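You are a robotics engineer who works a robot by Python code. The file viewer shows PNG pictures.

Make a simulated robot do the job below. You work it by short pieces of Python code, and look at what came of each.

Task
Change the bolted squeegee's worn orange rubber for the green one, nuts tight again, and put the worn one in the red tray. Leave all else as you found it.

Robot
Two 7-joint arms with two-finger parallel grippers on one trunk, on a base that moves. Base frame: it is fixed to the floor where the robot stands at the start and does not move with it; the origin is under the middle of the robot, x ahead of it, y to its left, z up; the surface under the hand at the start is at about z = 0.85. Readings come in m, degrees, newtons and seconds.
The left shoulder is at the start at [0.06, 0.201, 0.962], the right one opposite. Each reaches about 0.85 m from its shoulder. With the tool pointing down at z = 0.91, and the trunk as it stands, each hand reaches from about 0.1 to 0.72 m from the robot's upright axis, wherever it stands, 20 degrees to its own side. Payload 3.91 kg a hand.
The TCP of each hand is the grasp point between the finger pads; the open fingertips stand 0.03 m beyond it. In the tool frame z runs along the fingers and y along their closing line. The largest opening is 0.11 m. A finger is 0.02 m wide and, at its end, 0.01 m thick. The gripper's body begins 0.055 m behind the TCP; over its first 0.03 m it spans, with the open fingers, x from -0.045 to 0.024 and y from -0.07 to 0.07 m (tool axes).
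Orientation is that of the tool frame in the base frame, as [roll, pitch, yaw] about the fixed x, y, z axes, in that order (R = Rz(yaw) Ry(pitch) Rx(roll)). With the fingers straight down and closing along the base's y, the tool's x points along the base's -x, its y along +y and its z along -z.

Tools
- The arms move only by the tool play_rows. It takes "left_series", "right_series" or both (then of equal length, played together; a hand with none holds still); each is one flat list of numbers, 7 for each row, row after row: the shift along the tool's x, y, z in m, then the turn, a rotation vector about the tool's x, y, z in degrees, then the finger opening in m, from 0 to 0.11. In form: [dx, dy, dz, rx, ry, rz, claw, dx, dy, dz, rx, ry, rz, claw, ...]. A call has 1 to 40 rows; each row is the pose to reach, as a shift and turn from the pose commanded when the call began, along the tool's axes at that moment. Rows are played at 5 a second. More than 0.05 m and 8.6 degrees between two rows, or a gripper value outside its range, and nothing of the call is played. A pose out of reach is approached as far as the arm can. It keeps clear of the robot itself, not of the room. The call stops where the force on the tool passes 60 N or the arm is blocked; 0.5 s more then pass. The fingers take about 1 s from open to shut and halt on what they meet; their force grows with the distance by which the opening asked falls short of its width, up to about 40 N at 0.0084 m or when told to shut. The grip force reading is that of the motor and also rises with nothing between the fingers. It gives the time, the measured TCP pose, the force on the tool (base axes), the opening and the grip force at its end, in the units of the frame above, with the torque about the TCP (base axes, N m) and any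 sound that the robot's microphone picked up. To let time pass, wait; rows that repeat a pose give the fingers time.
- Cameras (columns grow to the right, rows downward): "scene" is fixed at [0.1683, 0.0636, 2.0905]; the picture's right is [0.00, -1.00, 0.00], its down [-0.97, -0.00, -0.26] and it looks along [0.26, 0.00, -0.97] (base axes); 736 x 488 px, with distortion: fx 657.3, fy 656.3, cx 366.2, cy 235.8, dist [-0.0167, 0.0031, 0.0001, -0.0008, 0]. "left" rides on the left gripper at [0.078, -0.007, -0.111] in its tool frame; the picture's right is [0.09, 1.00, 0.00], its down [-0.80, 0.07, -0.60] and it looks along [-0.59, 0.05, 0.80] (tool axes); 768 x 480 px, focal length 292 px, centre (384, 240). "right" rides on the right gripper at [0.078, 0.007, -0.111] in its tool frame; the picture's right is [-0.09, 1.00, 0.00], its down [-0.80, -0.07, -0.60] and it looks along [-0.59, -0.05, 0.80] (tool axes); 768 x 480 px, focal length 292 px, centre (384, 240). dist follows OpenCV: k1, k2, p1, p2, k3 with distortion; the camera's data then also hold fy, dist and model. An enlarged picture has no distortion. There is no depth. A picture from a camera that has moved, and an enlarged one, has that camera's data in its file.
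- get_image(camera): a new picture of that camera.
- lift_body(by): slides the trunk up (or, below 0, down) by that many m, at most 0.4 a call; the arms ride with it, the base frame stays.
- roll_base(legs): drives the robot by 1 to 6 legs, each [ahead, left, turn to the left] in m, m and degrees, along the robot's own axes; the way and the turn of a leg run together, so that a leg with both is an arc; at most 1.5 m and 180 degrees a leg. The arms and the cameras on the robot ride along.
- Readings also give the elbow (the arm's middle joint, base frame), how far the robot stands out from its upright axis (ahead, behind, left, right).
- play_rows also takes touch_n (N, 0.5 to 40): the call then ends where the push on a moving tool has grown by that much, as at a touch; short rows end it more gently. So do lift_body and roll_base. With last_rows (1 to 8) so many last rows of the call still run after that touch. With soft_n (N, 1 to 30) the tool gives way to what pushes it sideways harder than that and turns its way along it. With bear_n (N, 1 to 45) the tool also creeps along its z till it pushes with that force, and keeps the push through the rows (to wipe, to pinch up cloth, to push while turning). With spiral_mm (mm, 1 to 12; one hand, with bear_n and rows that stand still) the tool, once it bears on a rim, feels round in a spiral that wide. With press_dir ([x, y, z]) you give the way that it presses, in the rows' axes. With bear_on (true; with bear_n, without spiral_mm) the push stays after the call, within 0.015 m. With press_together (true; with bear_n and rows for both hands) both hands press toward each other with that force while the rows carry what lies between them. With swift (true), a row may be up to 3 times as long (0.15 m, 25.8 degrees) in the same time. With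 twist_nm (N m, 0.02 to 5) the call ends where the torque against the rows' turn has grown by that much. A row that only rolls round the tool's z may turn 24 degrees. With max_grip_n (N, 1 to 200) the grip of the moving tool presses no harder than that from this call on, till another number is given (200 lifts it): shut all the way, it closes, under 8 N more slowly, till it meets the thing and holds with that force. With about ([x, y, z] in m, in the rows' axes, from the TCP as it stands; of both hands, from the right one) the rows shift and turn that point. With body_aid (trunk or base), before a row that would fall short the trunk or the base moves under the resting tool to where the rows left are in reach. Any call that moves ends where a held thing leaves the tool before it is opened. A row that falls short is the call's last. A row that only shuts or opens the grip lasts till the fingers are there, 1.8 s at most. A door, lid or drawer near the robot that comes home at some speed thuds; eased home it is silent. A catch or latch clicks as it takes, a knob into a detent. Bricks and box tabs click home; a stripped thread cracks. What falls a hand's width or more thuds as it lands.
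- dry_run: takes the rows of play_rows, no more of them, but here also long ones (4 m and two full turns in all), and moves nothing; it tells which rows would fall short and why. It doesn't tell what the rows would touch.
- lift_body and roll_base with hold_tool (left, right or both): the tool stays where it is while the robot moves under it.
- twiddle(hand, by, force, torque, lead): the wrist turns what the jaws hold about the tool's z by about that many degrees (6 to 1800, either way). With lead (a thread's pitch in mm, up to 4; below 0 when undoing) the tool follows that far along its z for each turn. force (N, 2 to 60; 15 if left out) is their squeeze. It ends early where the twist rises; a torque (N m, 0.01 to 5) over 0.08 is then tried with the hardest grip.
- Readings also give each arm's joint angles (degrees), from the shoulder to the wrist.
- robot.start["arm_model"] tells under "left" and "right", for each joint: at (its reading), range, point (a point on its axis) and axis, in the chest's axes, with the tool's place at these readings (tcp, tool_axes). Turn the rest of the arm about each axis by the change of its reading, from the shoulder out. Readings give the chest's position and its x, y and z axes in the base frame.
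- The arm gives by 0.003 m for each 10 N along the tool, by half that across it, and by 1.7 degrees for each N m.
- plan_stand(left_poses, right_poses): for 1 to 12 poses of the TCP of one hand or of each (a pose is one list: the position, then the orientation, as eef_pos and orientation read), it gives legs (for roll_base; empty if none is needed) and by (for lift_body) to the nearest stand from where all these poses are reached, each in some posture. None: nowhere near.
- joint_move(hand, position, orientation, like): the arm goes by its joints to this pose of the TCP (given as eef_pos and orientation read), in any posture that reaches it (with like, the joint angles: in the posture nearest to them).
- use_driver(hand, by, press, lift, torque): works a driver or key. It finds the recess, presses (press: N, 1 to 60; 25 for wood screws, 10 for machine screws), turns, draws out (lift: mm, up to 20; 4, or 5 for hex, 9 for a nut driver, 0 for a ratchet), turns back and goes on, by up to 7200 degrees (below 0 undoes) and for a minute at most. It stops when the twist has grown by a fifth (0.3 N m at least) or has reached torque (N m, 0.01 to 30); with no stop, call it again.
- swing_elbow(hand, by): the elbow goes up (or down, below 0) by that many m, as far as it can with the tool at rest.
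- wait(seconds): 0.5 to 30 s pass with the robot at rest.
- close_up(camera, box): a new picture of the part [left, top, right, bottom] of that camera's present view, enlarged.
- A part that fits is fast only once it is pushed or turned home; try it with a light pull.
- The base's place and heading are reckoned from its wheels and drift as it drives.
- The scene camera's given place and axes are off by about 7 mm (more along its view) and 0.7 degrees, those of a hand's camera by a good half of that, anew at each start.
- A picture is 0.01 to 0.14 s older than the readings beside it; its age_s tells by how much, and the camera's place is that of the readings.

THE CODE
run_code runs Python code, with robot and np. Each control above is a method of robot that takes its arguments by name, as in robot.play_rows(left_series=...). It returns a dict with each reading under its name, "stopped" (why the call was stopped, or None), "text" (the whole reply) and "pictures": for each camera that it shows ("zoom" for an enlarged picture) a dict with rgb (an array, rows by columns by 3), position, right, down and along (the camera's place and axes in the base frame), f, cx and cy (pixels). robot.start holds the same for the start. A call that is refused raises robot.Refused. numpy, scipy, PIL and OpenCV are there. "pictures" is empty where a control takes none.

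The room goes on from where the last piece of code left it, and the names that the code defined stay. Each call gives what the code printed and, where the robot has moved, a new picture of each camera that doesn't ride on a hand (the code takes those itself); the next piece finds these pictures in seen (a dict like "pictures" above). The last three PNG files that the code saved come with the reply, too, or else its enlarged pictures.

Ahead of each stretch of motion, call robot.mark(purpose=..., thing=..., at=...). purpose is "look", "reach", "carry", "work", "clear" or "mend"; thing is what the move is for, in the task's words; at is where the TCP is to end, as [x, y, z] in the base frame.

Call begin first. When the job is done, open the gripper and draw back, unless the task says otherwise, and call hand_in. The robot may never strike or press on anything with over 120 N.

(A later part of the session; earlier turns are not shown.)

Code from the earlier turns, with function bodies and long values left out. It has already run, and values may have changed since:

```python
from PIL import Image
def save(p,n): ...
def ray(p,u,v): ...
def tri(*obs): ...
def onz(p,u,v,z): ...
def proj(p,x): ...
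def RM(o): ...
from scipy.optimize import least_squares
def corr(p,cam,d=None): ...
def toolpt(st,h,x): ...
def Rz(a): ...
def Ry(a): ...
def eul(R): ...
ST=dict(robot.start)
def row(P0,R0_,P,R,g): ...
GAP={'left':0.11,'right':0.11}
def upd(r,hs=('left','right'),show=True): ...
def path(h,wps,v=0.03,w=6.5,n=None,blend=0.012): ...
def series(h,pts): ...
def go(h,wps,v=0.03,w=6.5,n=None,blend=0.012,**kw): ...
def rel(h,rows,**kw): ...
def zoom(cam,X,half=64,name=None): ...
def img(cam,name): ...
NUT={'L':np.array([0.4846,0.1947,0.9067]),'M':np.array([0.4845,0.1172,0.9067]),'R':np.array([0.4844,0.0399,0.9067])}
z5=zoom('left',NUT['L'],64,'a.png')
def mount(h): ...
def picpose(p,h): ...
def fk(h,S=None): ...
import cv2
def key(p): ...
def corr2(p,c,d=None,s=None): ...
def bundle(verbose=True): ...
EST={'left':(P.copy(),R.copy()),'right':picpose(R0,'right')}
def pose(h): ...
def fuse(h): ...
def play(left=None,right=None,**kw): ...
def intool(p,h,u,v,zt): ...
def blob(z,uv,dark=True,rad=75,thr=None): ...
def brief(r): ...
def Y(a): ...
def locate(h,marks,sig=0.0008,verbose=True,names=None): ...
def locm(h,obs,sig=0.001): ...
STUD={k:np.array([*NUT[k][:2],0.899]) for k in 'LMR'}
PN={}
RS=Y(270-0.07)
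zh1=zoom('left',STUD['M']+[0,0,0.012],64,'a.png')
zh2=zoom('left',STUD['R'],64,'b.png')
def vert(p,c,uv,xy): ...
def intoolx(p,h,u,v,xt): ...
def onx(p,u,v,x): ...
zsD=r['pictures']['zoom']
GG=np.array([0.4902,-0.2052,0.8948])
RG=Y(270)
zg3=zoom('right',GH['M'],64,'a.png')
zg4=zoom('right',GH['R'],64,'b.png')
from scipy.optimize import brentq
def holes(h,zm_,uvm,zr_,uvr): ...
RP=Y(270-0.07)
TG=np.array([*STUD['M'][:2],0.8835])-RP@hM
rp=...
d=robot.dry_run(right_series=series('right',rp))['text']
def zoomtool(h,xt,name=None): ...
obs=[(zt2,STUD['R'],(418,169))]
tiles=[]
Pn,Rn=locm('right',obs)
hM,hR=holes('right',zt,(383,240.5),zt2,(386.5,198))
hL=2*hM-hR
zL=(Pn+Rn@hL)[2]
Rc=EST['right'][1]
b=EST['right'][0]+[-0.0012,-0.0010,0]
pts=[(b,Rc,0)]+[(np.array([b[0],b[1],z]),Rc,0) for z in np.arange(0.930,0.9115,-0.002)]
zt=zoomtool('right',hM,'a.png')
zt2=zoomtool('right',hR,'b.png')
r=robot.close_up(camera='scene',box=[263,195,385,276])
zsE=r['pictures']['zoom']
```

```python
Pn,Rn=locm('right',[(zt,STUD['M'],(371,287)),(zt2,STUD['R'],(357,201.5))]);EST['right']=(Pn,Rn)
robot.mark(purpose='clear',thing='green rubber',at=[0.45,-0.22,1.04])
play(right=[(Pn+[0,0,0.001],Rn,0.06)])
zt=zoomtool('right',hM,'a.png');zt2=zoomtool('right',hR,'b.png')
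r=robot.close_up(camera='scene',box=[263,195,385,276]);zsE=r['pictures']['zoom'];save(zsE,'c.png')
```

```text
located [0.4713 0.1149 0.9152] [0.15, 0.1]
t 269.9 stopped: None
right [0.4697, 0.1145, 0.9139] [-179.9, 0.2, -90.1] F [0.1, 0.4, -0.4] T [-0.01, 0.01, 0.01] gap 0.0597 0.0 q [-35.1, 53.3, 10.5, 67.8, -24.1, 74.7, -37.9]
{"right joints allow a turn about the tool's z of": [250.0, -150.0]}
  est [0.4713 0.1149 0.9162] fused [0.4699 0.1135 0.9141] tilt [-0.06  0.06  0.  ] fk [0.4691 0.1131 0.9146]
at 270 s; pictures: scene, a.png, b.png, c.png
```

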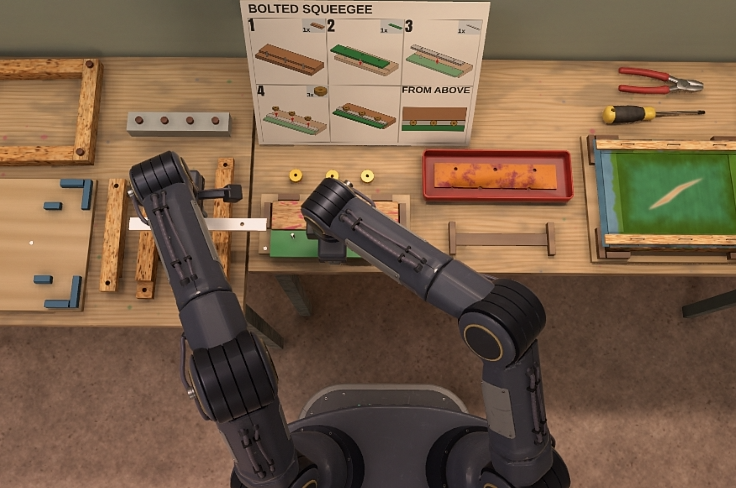

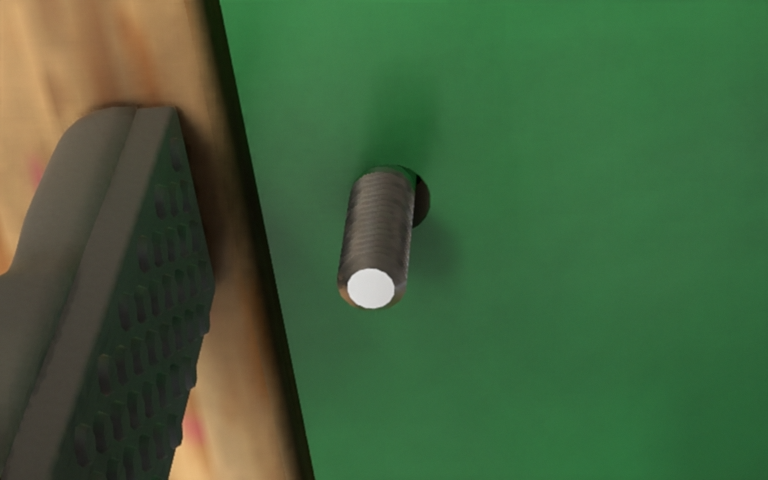

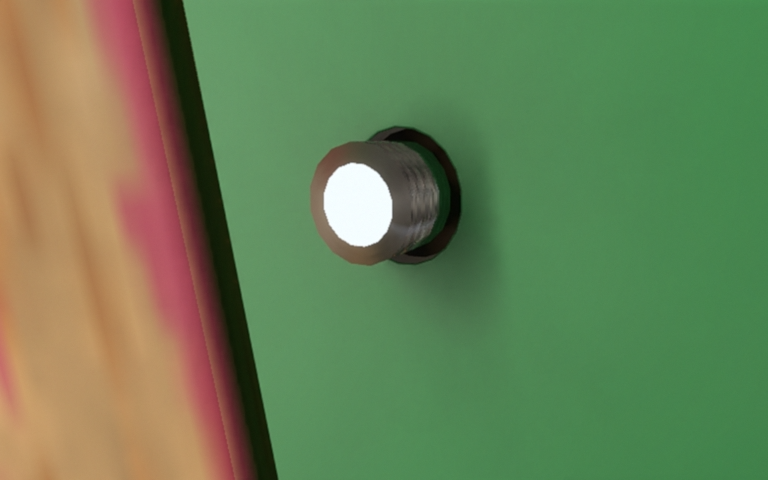

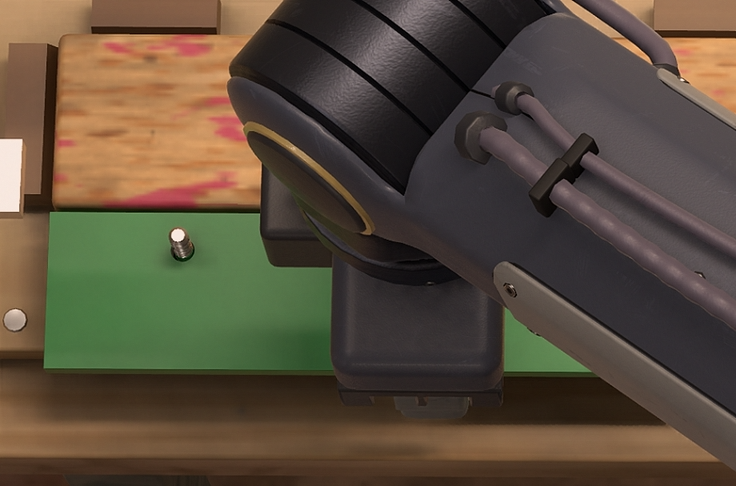

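```python
sM,sR=holes('left',zh1,(398,265),zh2,(416.5,96))
p0=EST['right'][0]
rp=path('right',[(p0+[0,0,0.045],RG,0.06),([0.45,-0.20,1.04],RG,0.11)],v=0.03,blend=0.008)
HS=np.array([0.4852,0.1121,0.9154+0.021])
lp=path('left',[(HS+[0,0.01,0.025],RS,0),(HS,RS,0)],v=0.024,blend=0.008)
lp=[(EST['left'][0],RS,0)]*5+lp;rp+=[rp[-1]]*(len(lp)-len(rp))
sep=[a[0][1]-b[0][1] for a,b in zip(lp,rp)];print(len(lp),len(rp),np.round(sep,2));assert min(sep)>0.23
play(left=lp,right=rp)
zt=zoomtool('left',sM,'a.png');zt2=zoomtool('left',sR,'b.png')
r=robot.close_up(camera='scene',box=[263,190,405,284]);zsF=r['pictures']['zoom'];save(zsF,'c.png')
```

```text
holes in tool [-0.0048 -0.      0.0244] [ 0.073  -0.0001  0.0244] skew -0.05
20 20 [0.24 0.24 0.24 0.25 0.28 0.3  0.32 0.33 0.33 0.34 0.34 0.35 0.35 0.36
 0.35 0.34 0.33 0.32 0.31 0.31]
t 274.9 stopped: None
left [0.4846, 0.1119, 0.9352] [179.9, -0.2, -90.1] F [-0.3, 0.1, -0.9] T [0.01, -0.01, 0.0] gap 0.0215 39.5 q [-54.2, 42.0, -55.6, 87.8, 14.9, 68.2, 90.2]
right [0.4471, -0.2004, 1.0398] [180.0, 0.1, -90.1] F [0.5, -0.1, 0.9] T [-0.01, 0.01, 0.02] gap 0.1078 0.0 q [-9.1, 15.9, 6.9, 84.5, -21.1, 85.8, -71.4]
{"left joints allow a turn about the tool's z of": [300.0, -110.0], "right joints allow a turn about the tool's z of": [250.0, -100.0]}
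  est [0.4852 0.1121 0.9364] fused [0.4851 0.1122 0.9363] tilt [-0.07 -0.03 -0.18] fk [0.4837 0.1124 0.9371]
  est [ 0.45 -0.2   1.04] fused [ 0.4477 -0.2006  1.0396] tilt [ 0.13  0.15 -0.01] fk [ 0.4473 -0.2     1.0405]
at 275 s; pictures: scene, a.png, b.png, c.png
```

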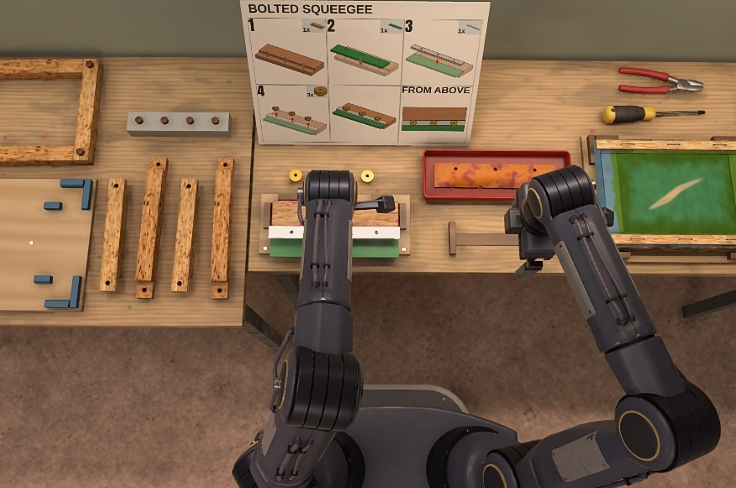

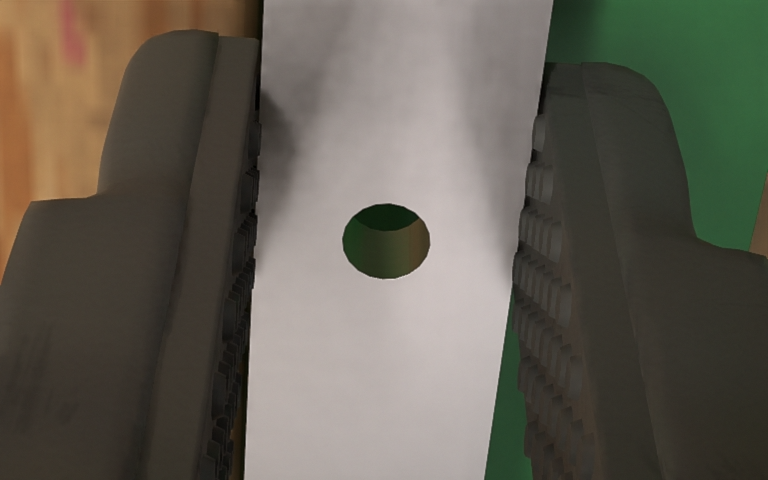

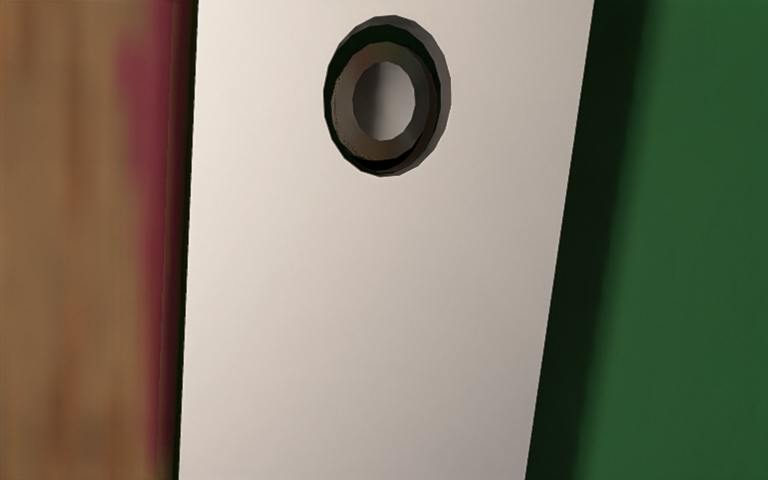

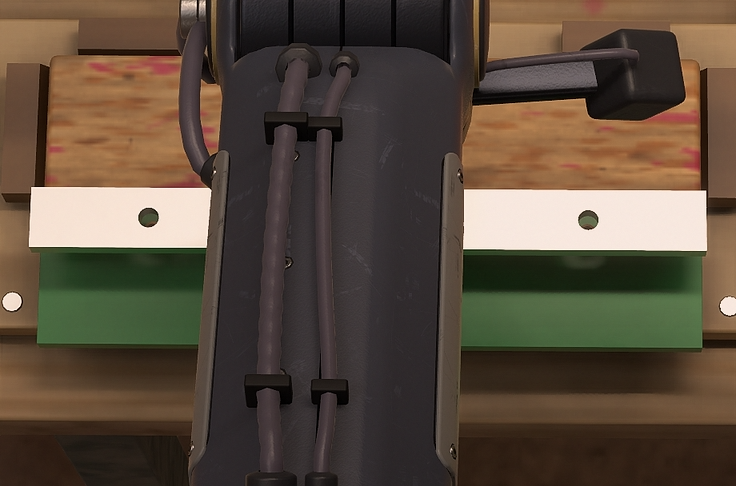

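```python
obs=[(zt2,STUD['R'],(383.5,101.5))]
for k in 'MR':
    z=zoom('left',PN[k],64);uv=blob(z,proj(corr(z,'left'),PN[k]),True,{'M':65,'R':90}[k]);obs.append((z,PN[k],uv))
Pn,Rn=locm('left',obs)
sM,sR=holes('left',zt,(386,241),zt2,(387,96));sL=2*sM-sR
E=[Pn+Rn@hh-STUD[k] for k,hh in zip('LMR',(sL,sM,sR))];print((np.array(E)*1000).round(2))
zL=(Pn+Rn@sM)[2]
print('scene',(onz(corr(zsF,'scene'),148.5,217.5,zL)-onz(corr(zsD,'scene'),118,235.5,0.8988))*1000,(onz(corr(zsF,'scene'),588.5,220,zL)-onz(corr(zsD,'scene'),624,239,0.8988))*1000)
assert np.abs(np.array(E)[:,:2]).max()<0.0012
EST['left']=(Pn,RS);b=Pn-[E[1][0],E[1][1],0]
r=play(left=[(np.array([b[0],b[1],z]),RS,0) for z in np.arange(Pn[2]-0.002,0.911,-0.002)],touch_n=7)
zt=zoomtool('left',sM,'a.png');zt2=zoomtool('left',sR,'b.png')
r=robot.close_up(camera='scene',box=[263,190,405,284]);zsG=r['pictures']['zoom'];save(zsG,'c.png')
```

```text
located [0.4856 0.1126 0.9365] [0.26, 0.24, 0.02]
holes in tool [-0.0048 -0.      0.0244] [ 0.073  -0.0001  0.0244] skew -0.03
[[ 0.64  0.31 13.17]
 [ 0.5   0.31 13.26]
 [ 0.24  0.24 13.35]]
scene [ 0.6  0.1 13.2] [ 0.8  0.2 13.2]
t 277.6 stopped: None
left [0.4832, 0.1114, 0.915] [-180.0, -0.2, -90.1] F [-0.8, 1.3, 3.9] T [0.15, -0.05, 0.01] gap 0.0215 39.9 q [-53.3, 43.4, -54.5, 90.1, 15.8, 64.6, 89.6]
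{"left joints allow a turn about the tool's z of": [300.0, -110.0]}
  est [0.4851 0.1122 0.9125] fused [0.4831 0.1112 0.9154] tilt [-0.04 -0.01 -0.03] fk [0.4821 0.1111 0.9151]
at 278 s; pictures: scene, a.png, b.png, c.png
```

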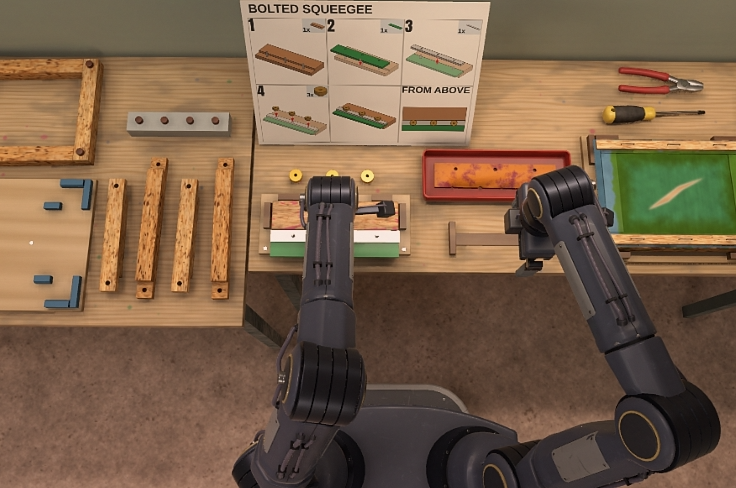

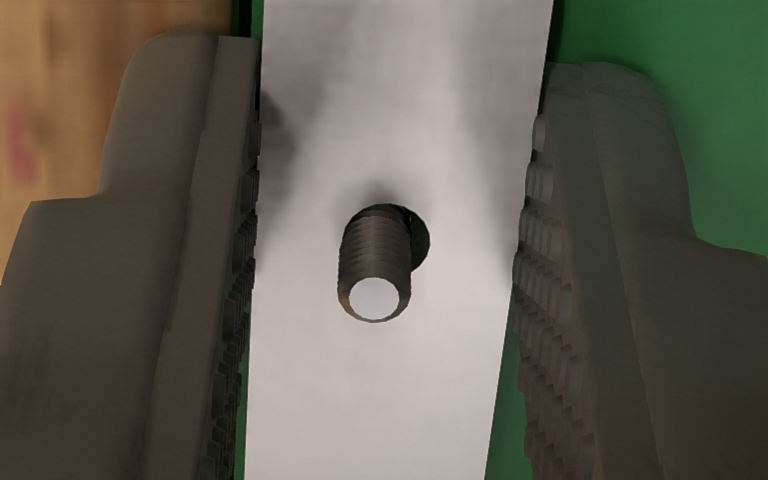

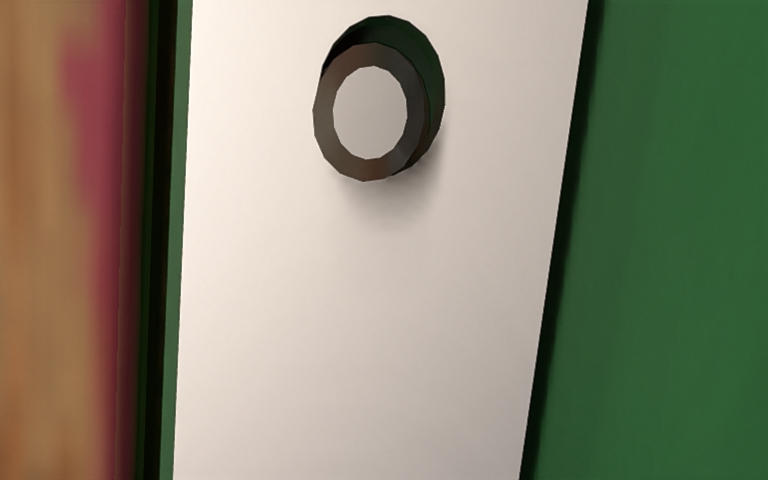

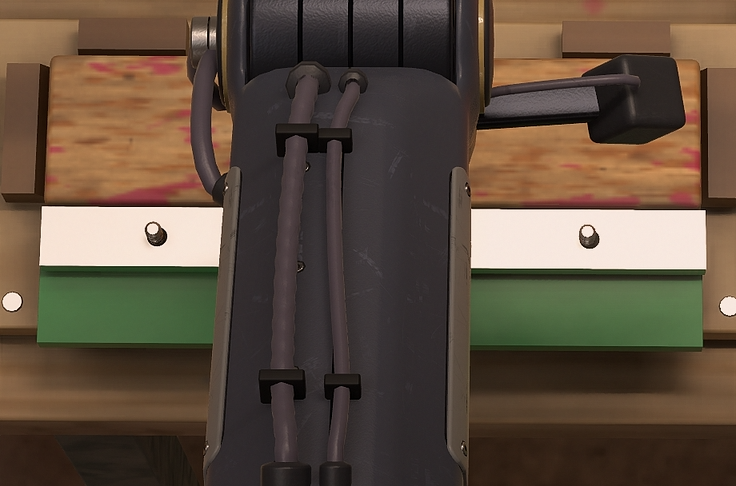

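```python
Pn,Rn=locm('left',[(zt,STUD['M'],(374,299)),(zt2,STUD['R'],(370,112.5))]);print('strip top',(Pn+Rn@sM).round(4))
assert Pn[2]<0.9165
EST['left']=(Pn-[0,0,0.0015],RS)
robot.mark(purpose='clear',thing='clamp strip',at=list(Pn+[0,0,0.035]))
play(left=[(Pn,RS,0.038)])
robot.mark(purpose='reach',thing='middle nut',at=[*PN['M'][:2],0.8836])
go('left',[(Pn+[0,0,0.035],Y(270),0.04),([*PN['M'][:2],0.94],Y(270),0.04),([*PN['M'][:2],0.900],Y(270),0.04)],v=0.022,blend=0.008)
def seenuts(ks,rads):
    obs=[];tiles=[]
    for k,rad in zip(ks,rads):
        z=zoom('left',PN[k],64);uv=blob(z,proj(corr(z,'left'),PN[k]),True,rad);obs.append((z,PN[k],uv))
        t=z['rgb'].copy();cv2.drawMarker(t,(int(uv[0]),int(uv[1])),(0,255,0),cv2.MARKER_CROSS,14,1);tiles.append(t[:,192:576]);print(k,np.round(uv,1))
    Image.fromarray(np.hstack(tiles)).save('c.png');return obs
img('left','a.png');obs=seenuts('MR',(70,95));loc=locm('left',obs)
```

```text
located [0.4843 0.1114 0.9153] [0.07, 0.07]
strip top [0.4843 0.1162 0.8909]
t 278.2 stopped: None
left [0.4828, 0.1101, 0.9142] [-180.0, -0.1, -90.1] F [0.1, 0.1, 0.8] T [0.0, 0.0, 0.02] gap 0.0374 0.2 q [-53.4, 43.4, -54.5, 90.1, 15.8, 64.6, 89.7]
{"left joints allow a turn about the tool's z of": [300.0, -110.0]}
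  est [0.4843 0.1114 0.9153] fused [0.4834 0.1104 0.9146] tilt [ 0.    0.01 -0.06] fk [0.4822 0.1102 0.9151]
t 281.1 stopped: None
left [0.6117, 0.1236, 0.8987] [179.8, -0.1, -90.1] F [0.5, -0.1, 0.2] T [0.01, 0.03, -0.02] gap 0.0409 0.0 q [-32.6, 59.3, -47.7, 56.2, 20.1, 77.1, 87.9]
{"left joints allow a turn about the tool's z of": [290.0, -100.0]}
  est [0.6122 0.1245 0.9   ] fused [0.6112 0.1235 0.8995] tilt [-0.01 -0.   -0.03] fk [0.6108 0.1231 0.9001]
M [396.7 243.2]
R [396.6 213.3]
located [0.6116 0.1232 0.8999] [0.12, 0.12]
at 281 s; pictures: scene, a.png, c.png
```

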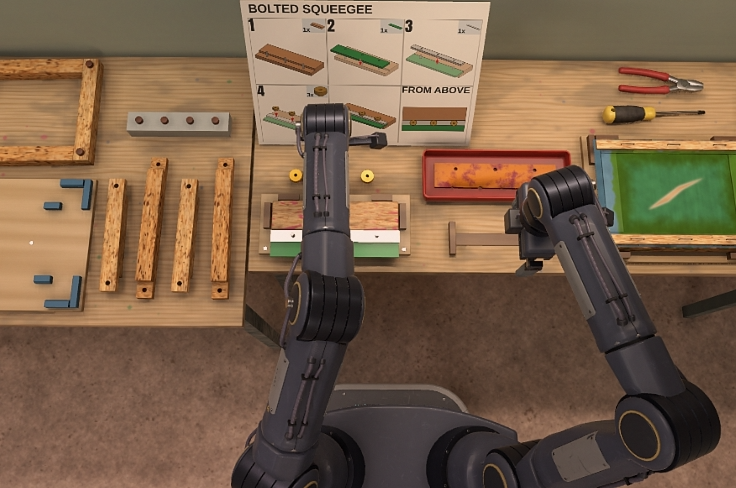

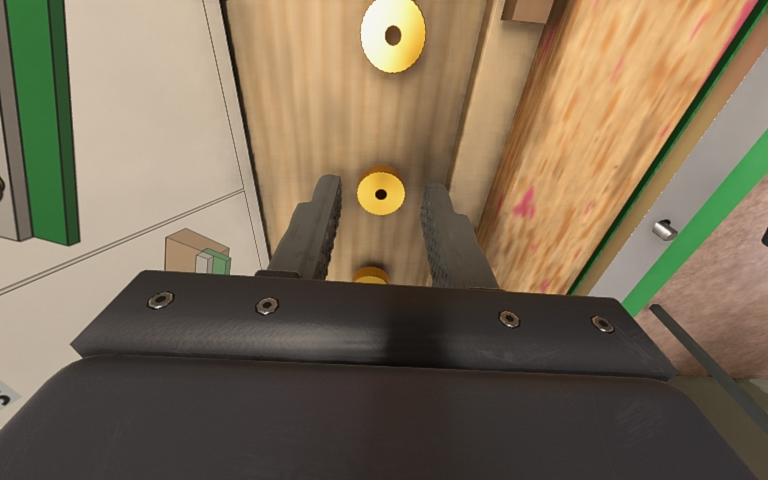

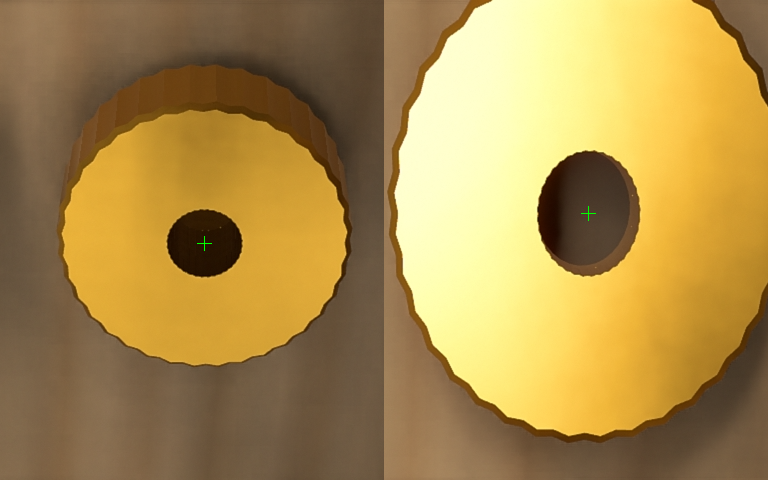

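```python
EST['left']=(loc[0],Y(270));g=np.array([*PN['M'][:2],0.8836])
play(left=path('left',[(g,Y(270),0.034)],v=0.009)+[(g,Y(270),0.0)],max_grip_n=20)
obs=seenuts('MR',(70,105));Pg,Rg=locm('left',obs)
nt=intool(obs[0][0],'left',*obs[0][2],Pg[2]-0.8645);print('nut in tool',nt.round(4))
assert 0.022<ST['left_finger_gap']<0.027 and np.abs(nt[:2]).max()<0.002
EST['left']=(Pg,Y(270))
tg=STUD['M'][:2]-(Y(270)@nt)[:2]
robot.mark(purpose='carry',thing='middle nut',at=[*tg,0.931])
go('left',[(Pg+[0,0,0.06],Y(270),0),([*tg,0.962],Y(270),0),([*tg,0.939],Y(270),0)],v=0.022,blend=0.007)
zt2=zoom('left',STUD['R'],64,'b.png');zn=zoomtool('left',nt,'a.png')
obs=seenuts('LR',(55,85))
```

```text
t 283.1 stopped: None
left [0.6119, 0.1243, 0.8828] [179.7, 0.0, -90.1] F [0.3, 1.0, -0.1] T [0.0, 0.01, 0.01] gap 0.0249 16.9 q [-32.5, 60.8, -48.8, 57.3, 21.8, 75.5, 86.8]
{"left joints allow a turn about the tool's z of": [290.0, -100.0]}
  est [0.6122 0.1245 0.8836] fused [0.6121 0.1243 0.8829] tilt [-0.02  0.28 -0.13] fk [0.611  0.1249 0.8836]
M [385.3 233.5]
R [388.6 178.2]
located [0.6122 0.1252 0.8827] [0.03, 0.04]
nut in tool [ 0.0007 -0.      0.0182]
t 286.4 stopped: None
left [0.485, 0.1174, 0.9381] [179.7, 0.0, -90.1] F [0.5, 0.6, 0.3] T [-0.02, 0.0, -0.02] gap 0.0249 16.8 q [-53.9, 41.8, -55.8, 87.5, 14.5, 68.9, 89.8]
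{"left joints allow a turn about the tool's z of": [300.0, -120.0]}
  est [0.4851 0.1177 0.939 ] fused [0.4851 0.1174 0.9389] tilt [ 0.18  0.36 -0.19] fk [0.4836 0.1168 0.9389]
L [384.1 247.3]
R [384.1 128.3]
at 286 s; pictures: scene, b.png, a.png, c.png
```

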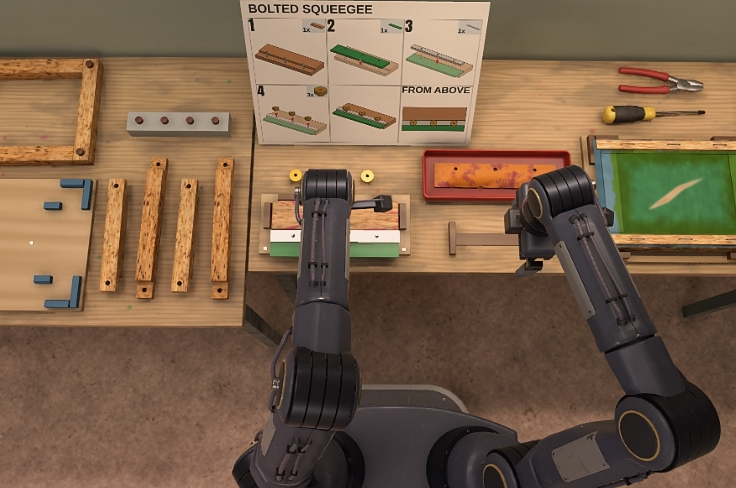

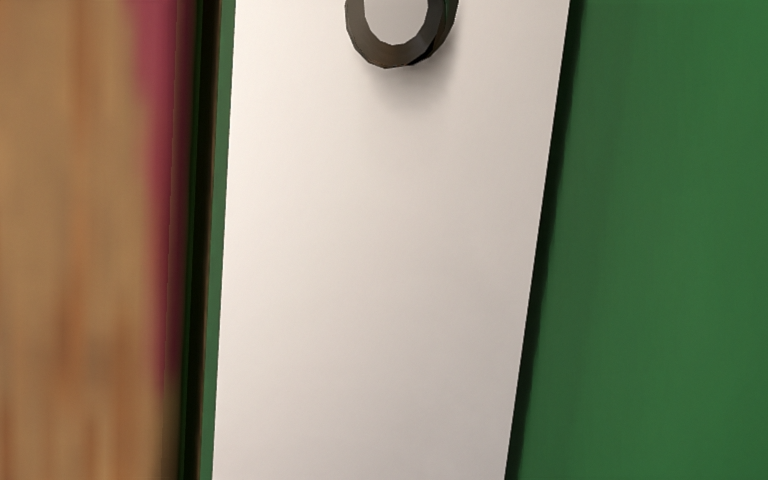

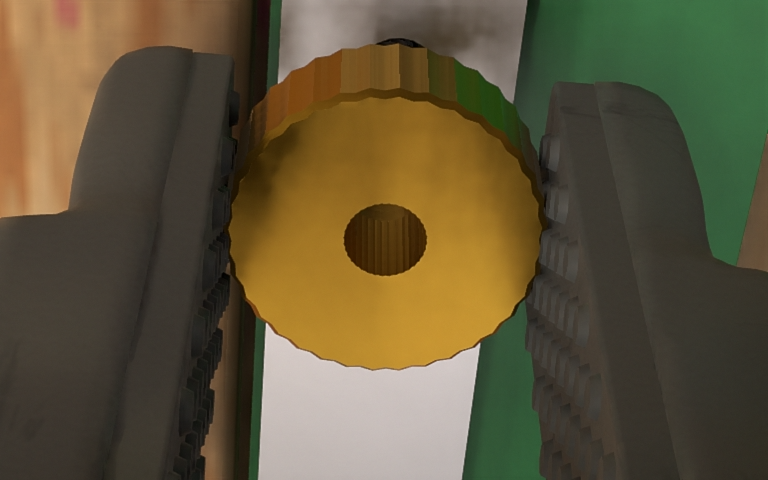

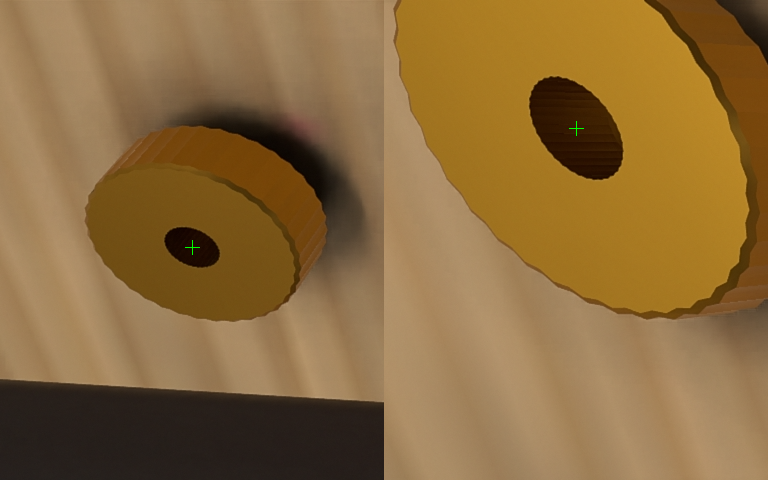

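```python
Pn,Rn=locm('left',obs+[(zt2,STUD['R'],(396,6))])
nt=intool(zn,'left',385.5,240,nt[2]);nb=nt+[0,0,0.015];print('nut bottom - stud',((Pn+Rn@nb-STUD['M'])*1000).round(2))
EST['left']=(Pn,Rn);b=STUD['M']-Y(270)@nb
assert np.linalg.norm(b[:2]-Pn[:2])<0.002
r=play(left=[(b+[0,0,d],Y(270),0) for d in(0.004,0.002,0.0005,-0.001,-0.002,-0.003,-0.004,-0.005)],touch_n=3)
zt2=zoom('left',STUD['R'],64,'b.png');zn=zoomtool('left',nt,'a.png')
obs=seenuts('LR',(55,85));Pn,Rn=locm('left',obs);print('nut bottom - stud',((Pn+Rn@nb-STUD['M'])*1000).round(2))
```

```text
located [0.4858 0.1171 0.9387] [0.14, 0.04, 0.18]
nut bottom - stud [ 0.38 -0.47  6.67]
t 288.3 stopped: stopped in row 7 (left hand): the force on the tool changed by as much as was asked; the commanded pose now lies on the row's line, as far along as the tool got
left [0.4836, 0.1174, 0.9303] [-179.6, -0.4, -90.1] F [0.3, -0.7, 0.1] T [0.0, -0.02, -0.02] gap 0.0248 19.8 q [-53.8, 41.5, -55.6, 89.2, 14.8, 66.5, 89.4]
{"left joints allow a turn about the tool's z of": [300.0, -120.0], 'stopped in row 7 (left hand)': "the force on the tool changed by as much as was asked; the commanded pose now lies on the row's line, as far along as the tool got"}
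  est [0.4842 0.1179 0.9309] fused [0.4842 0.1179 0.9309] tilt [-0.26 -0.49 -0.07] fk [0.4828 0.1185 0.9318]
L [382.1 243.3]
R [380.4 114.3]
located [0.4847 0.1181 0.9312] [0.12, 0.1]
nut bottom - stud [-0.23  0.36 -0.8 ]
at 288 s; pictures: scene, b.png, a.png, c.png
```

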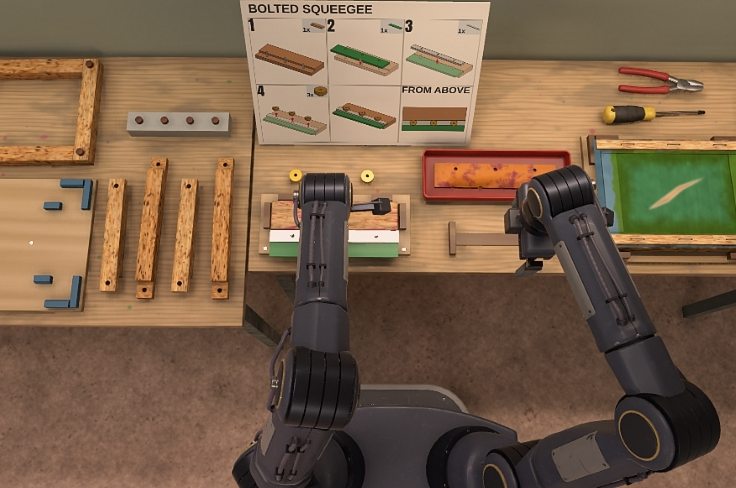

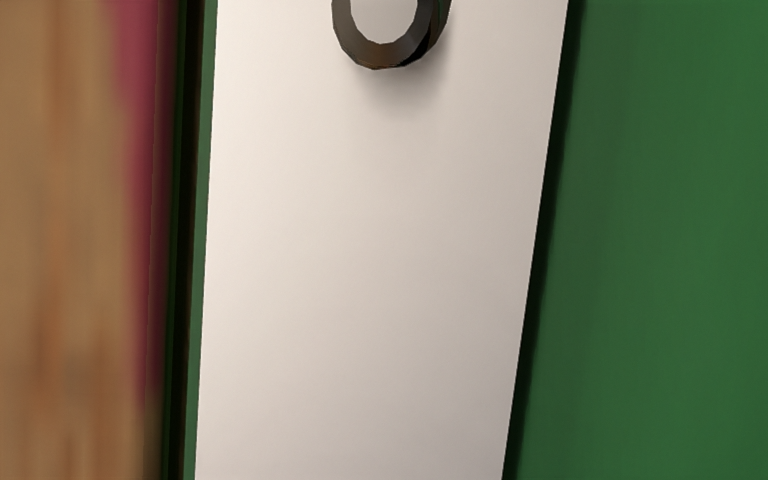

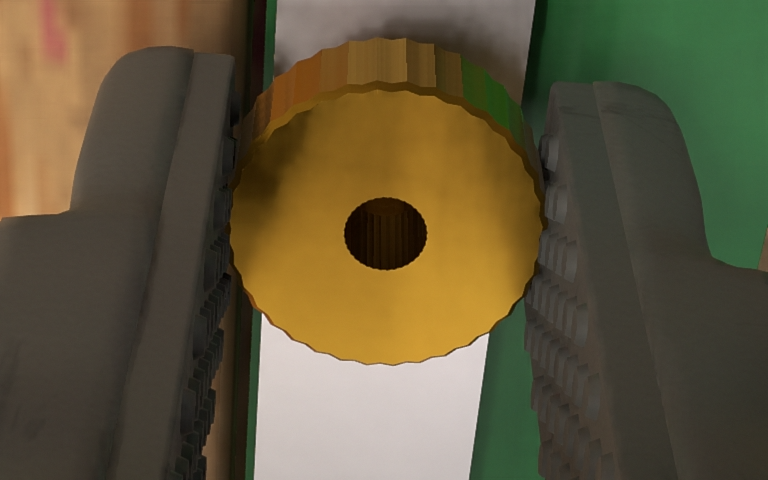

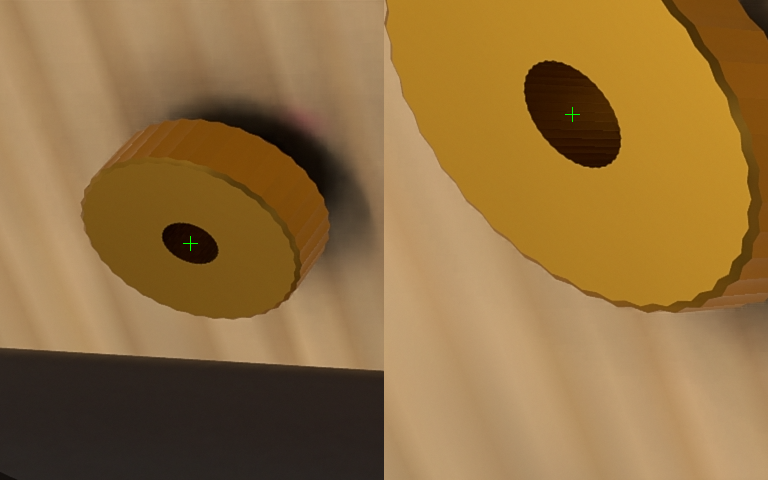

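```python
Pn,Rn=locm('left',obs+[(zt2,STUD['R'],(384,2.5))]*3)
def ring(z,c,r,tilt=0):
    P,R=picpose(z,'left');q=corr(z,'left');Q=Ry(tilt)
    return np.array([proj(q,P+R@(c+Q@np.array(r))) ])[0]
def fitnut(z,vs):
    # vs: rows of near knurl bottom, near top edge (outer), hole centre, far top edge
    def f(x,r=0.0128,h=0.009):
        c=np.array([x[0],0,x[1]])
        return np.array([ring(z,c,p,x[2])[1] for p in([r,0,h],[r,0,0.0005],[0,0,0],[-r,0,0.0005])])
    return f
f=fitnut(z5,None);s=least_squares(lambda x:f([x[0],0.0191,0],x[1],x[2])-[59,104,254.5,384],[0,0.0128,0.009],x_scale=1e-3);print('ref',s.x,s.fun.round(1));rr,hh=s.x[1:]
f=fitnut(zn,None);s=least_squares(lambda x:np.r_[f(x,rr,hh)-[38,80,234,365],(x[1]-0.0182)/0.0005],[0,0.018,0],x_scale=[1e-3,1e-3,1]);print('now',s.x,s.fun.round(1))
top=np.array([s.x[0],0,s.x[1]]);bot=top+Ry(s.x[2])@[0,0,0.015]
print('top',((Pn+Rn@top-STUD['M'])*1000).round(2),'bottom',((Pn+Rn@bot-STUD['M'])*1000).round(2))
t=(255*(zn['rgb']/255.)**0.55).astype(np.uint8)[20:380,200:580];Image.fromarray(t).resize((950,900),Image.BICUBIC).save('a.png')
```

```text
located [0.4847 0.1174 0.9315] [0.49, 0.81, 0.42, 0.42, 0.42]
ref [-0.00069241  0.01290071  0.00858068] [ 0.  -0.1  0.2 -0.1]
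now [ 0.00085897  0.01874692 -0.46474124] [-1.2  0.5  0.   0.8  1.1]
top [-0.29 -0.54 13.99] bottom [-0.16 -0.49 -1.01]
at 288 s; pictures: a.png
```

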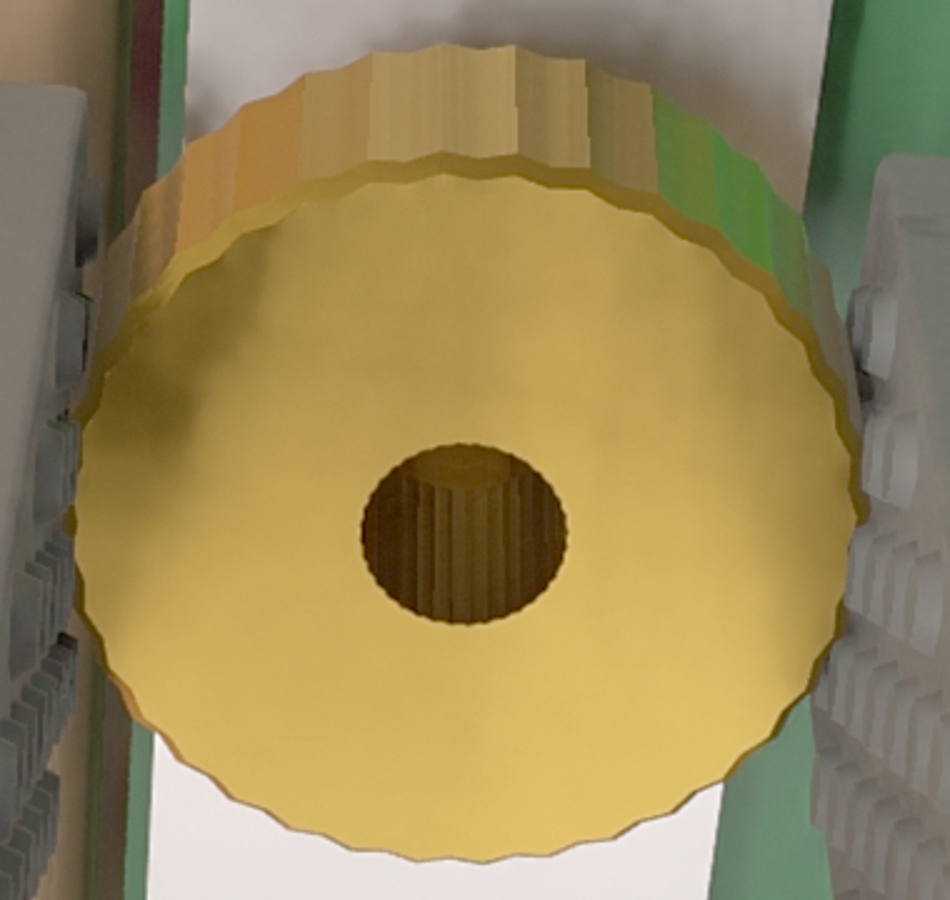

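```python
robot.mark(purpose='work',thing='middle nut',at=[*STUD['M'][:2],0.925])
FK0=fk('left')[0];print(fuse('left')[0].round(4))
angs=[8,24]+list(range(46,268,22))+[280]
r=rel('left',[[0,0,0,0,0,a,0] for a in angs],bear_n=4,twist_nm=0.3,about=[0.0006,0,0.0])
EST['left']=fuse('left');print(EST['left'][0].round(4),eul(EST['left'][1]).round(2),fk('left')[0]-FK0,ST['left_elbow'])
zn=zoomtool('left',nt,'a.png');zt=zoom('left',STUD['L'],64,'b.png');zt2=zoom('left',STUD['R'],64,'c.png')
```

```text
[0.4842 0.1179 0.9309]
t 291.8 stopped: None
left [0.4845, 0.1177, 0.9271] [179.6, -0.3, -10.1] F [-3.2, -0.4, 4.0] T [0.01, 0.01, 0.02] gap 0.0247 18.8 q [-9.1, 31.1, 12.7, 89.1, -26.7, 69.6, -158.4]
{"left joints allow a turn about the tool's z of": [20.0, -360.0]}
[0.4844 0.1178 0.9276] [179.46  -0.16 -10.25] [ 0.0002968  -0.00067412 -0.00319512] [0.2324, 0.2745, 1.239]
at 292 s; pictures: scene, a.png, b.png, c.png
```

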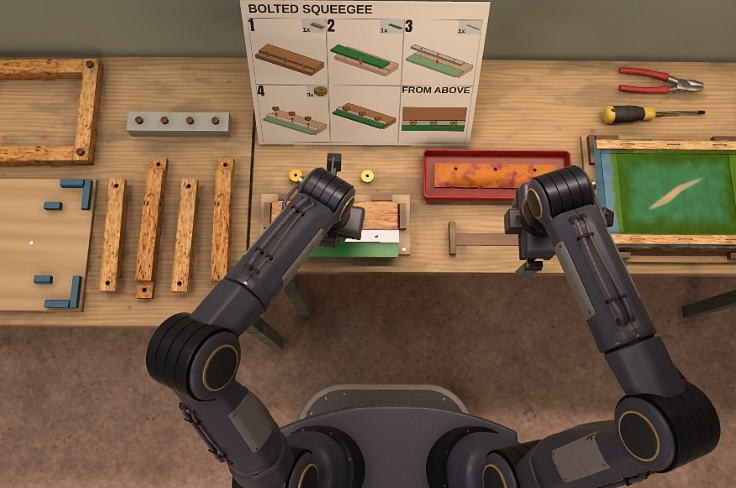

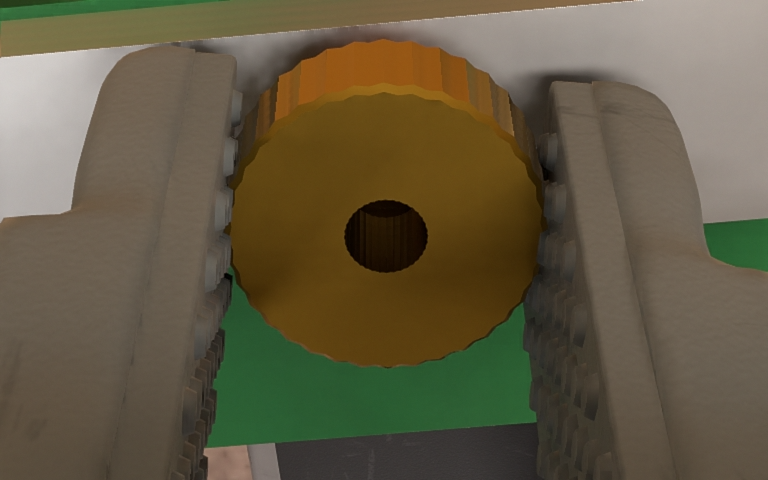

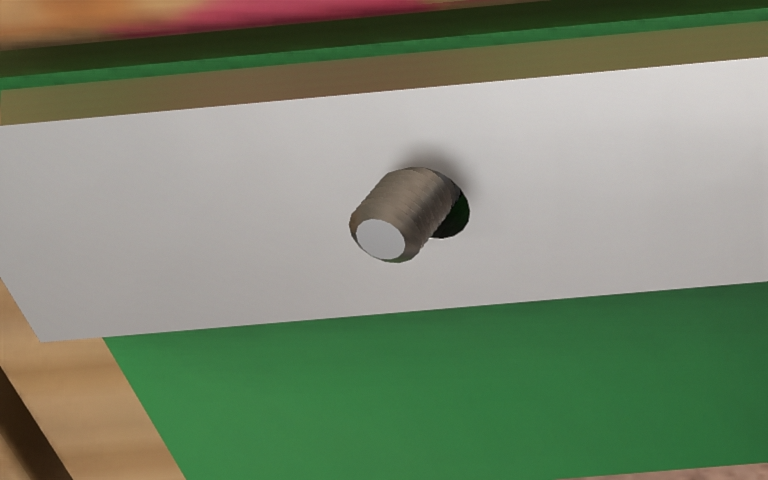

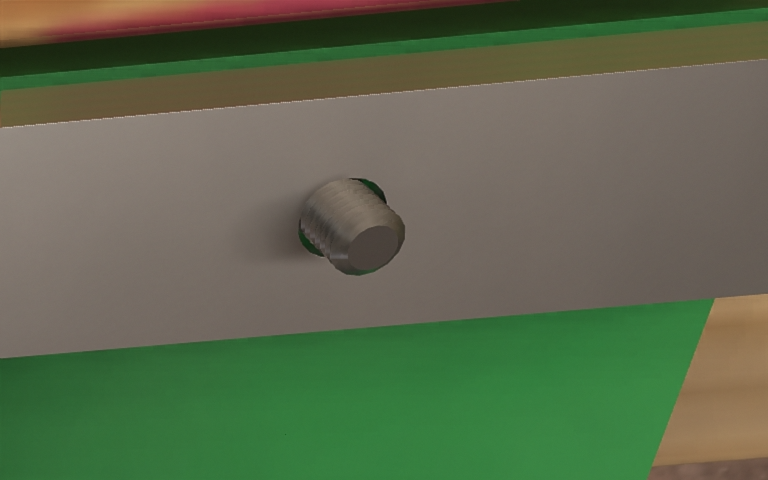

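```python
Pn,Rn=locm('left',[(zt,STUD['L'],(380.5,239.5)),(zt2,STUD['R'],(373,247))])
print('nut top',vert(zn,'left',(386,236),STUD['M'][:2]))
r=robot.twiddle(hand='left',by=1800,force=15,torque=0.5,lead=1.25);brief(r)
EST['left']=fuse('left');GAP['left']=ST['left_finger_gap'];print(EST['left'][0].round(4),eul(EST['left'][1]).round(2),fk('left')[0]-FK0)
zn=zoom('left',NUT['M'],64,'a.png');img('left','b.png')
```

```text
located [0.4848 0.1174 0.9285] [0.08, 0.08]
nut top [0.4852 0.1171 0.9092]
t: 349.6
left_eef_pos: [0.4839, 0.1155, 0.923]
left_orientation: [179.9, 0.1, -10.5]
left_force: [-0.5, 0.1, 0.3]
left_mean force: [0.76, 0.14, 1.28]
left_torque: [0.01, 0.0, 0.03]
left_finger_gap: 0.0387
left_grip_force: 0.1
left_joint angles: [1.4, 33.9, 28.4, 88.9, -35.3, 73.2, -152.3]
left_elbow: [0.2501, 0.3026, 1.2195]
fingers rolled: 1260.0
strokes: 8
[0.4845 0.116  0.9241] [179.85   0.21 -10.56] [ 0.00143557 -0.00129758 -0.00674341]
at 350 s; pictures: scene, a.png, b.png
```

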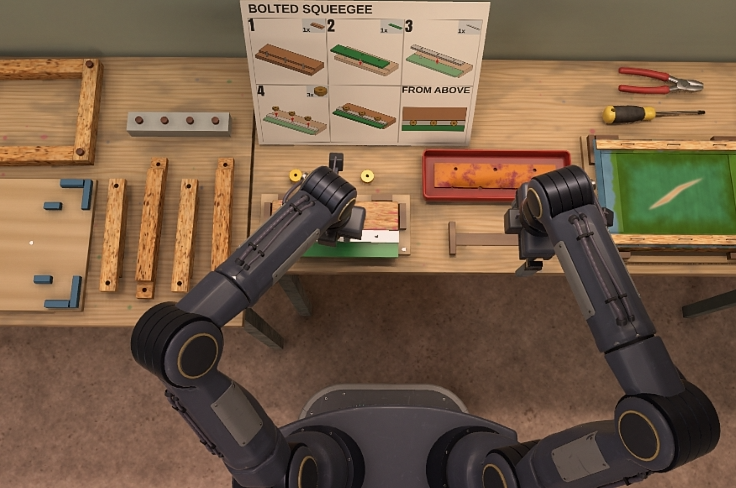

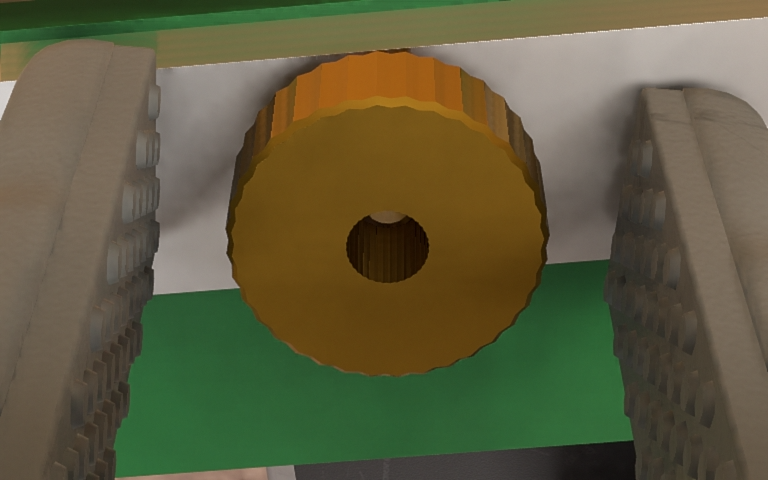

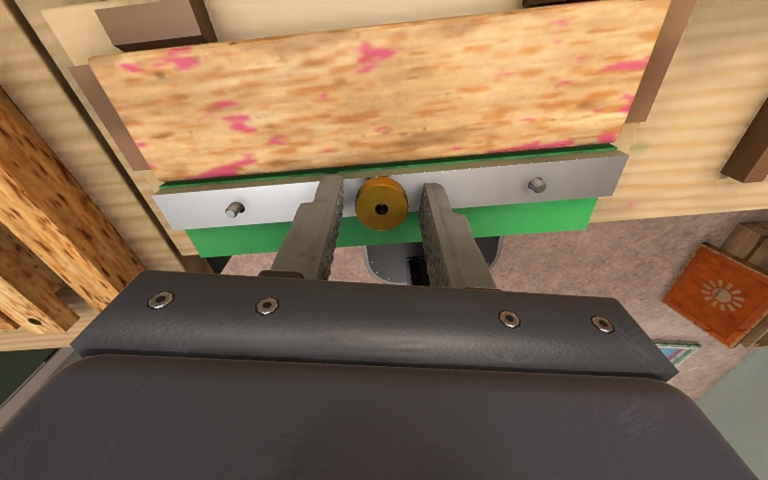

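```python
print(r['stopped'],{k:v for k,v in r.items() if k not in robot.start})
zt=zoom('left',STUD['L'],64,'b.png');zt2=zoom('left',STUD['R'],64,'c.png')
```

```text
None {'left_mean force': [0.76, 0.14, 1.28], 'right_mean force': [-0.07, -0.11, -0.04], 'fingers rolled': 1260.0, 'strokes': 8}
at 350 s; pictures: b.png, c.png
```

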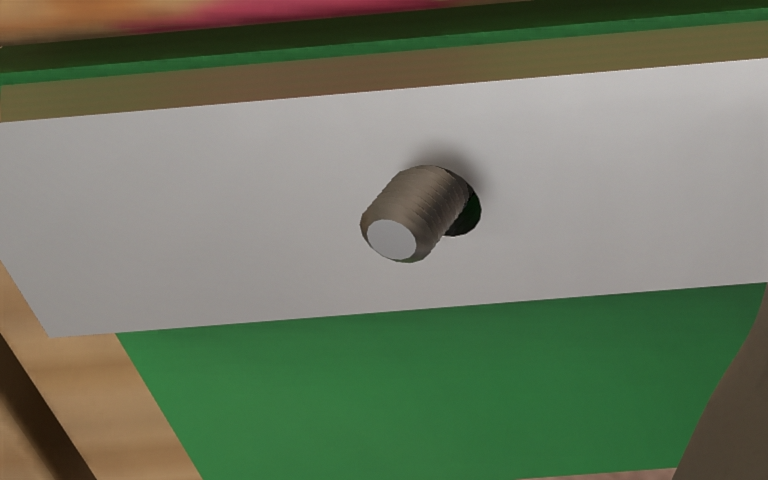

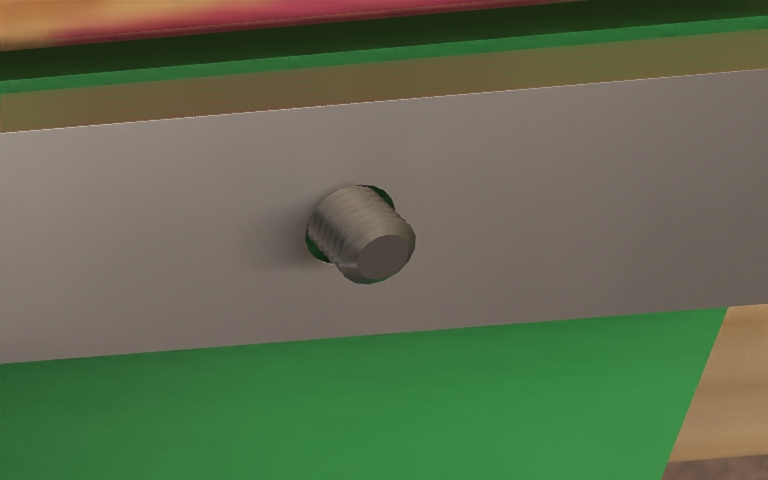

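```python
Pn,Rn=locm('left',[(zt,STUD['L'],(391.5,240)),(zt2,STUD['R'],(382,257))])
print('nut top',vert(zn,'left',(387.5,246.5),STUD['M'][:2]),'in tool',(Rn.T@(NUT['M']-Pn)).round(4))
```

```text
located [0.486  0.1165 0.9255] [0.56, 0.58]
nut top [0.4851 0.1168 0.9058] in tool [-0.0008 -0.0004  0.0191]
at 350 s; pictures: none, as the robot has not moved
```

```python
EST['left']=(Pn,Rn)
rel('left',[[0,0,0,0,0,-a,0.0387] for a in(12,36,60,84,100)])
EST['left']=(Pn,Rn@Rz(-100));g=np.array([*STUD['M'][:2],0.9255])
play(left=[(g,Y(90),0.034),(g,Y(90),0.0)],max_grip_n=200)
zn=zoom('left',NUT['M'],64,'a.png')
r=rel('left',[[0,0,0,0,0,a,0] for a in range(4,61,4)],twist_nm=0.5)
EST['left']=fuse('left');print(eul(EST['left'][1]))
zn=zoom('left',NUT['M'],64,'b.png')
```

```text
t 351.1 stopped: None
left [0.4844, 0.1158, 0.9232] [179.8, 0.4, 89.8] F [-0.6, 0.3, -0.4] T [0.01, -0.01, 0.0] gap 0.0387 0.0 q [-11.8, 31.3, 8.8, 89.0, -24.9, 68.7, -59.6]
{"left joints allow a turn about the tool's z of": [130.0, -300.0]}
t 351.8 stopped: None
left [0.4845, 0.1161, 0.9248] [180.0, 0.4, 90.4] F [0.5, -1.4, 1.8] T [0.11, 0.08, 0.09] gap 0.0249 39.9 q [-11.9, 31.3, 8.7, 89.0, -24.8, 68.8, -59.1]
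{"left joints allow a turn about the tool's z of": [130.0, -300.0]}
  est [0.4852 0.117  0.9255] fused [0.4853 0.1163 0.9256] tilt [-0.54 -0.08  0.31] fk [0.484  0.1169 0.9257]
t 356.4 stopped: stopped in row 13 (left hand): the torque grew by the amount asked; the commanded pose is now the measured one
left [0.4843, 0.1165, 0.9248] [179.7, 0.0, 43.9] F [1.0, -0.3, -0.4] T [0.05, -0.01, -0.04] gap 0.024 40.5 q [-5.6, 31.9, 17.9, 89.2, -29.8, 70.4, -101.8]
{"left joints allow a turn about the tool's z of": [80.0, -340.0], 'stopped in row 13 (left hand)': 'the torque grew by the amount asked; the commanded pose is now the measured one'}
[179.7069339    0.03998404  43.9758097 ]
at 356 s; pictures: scene, a.png, b.png
```

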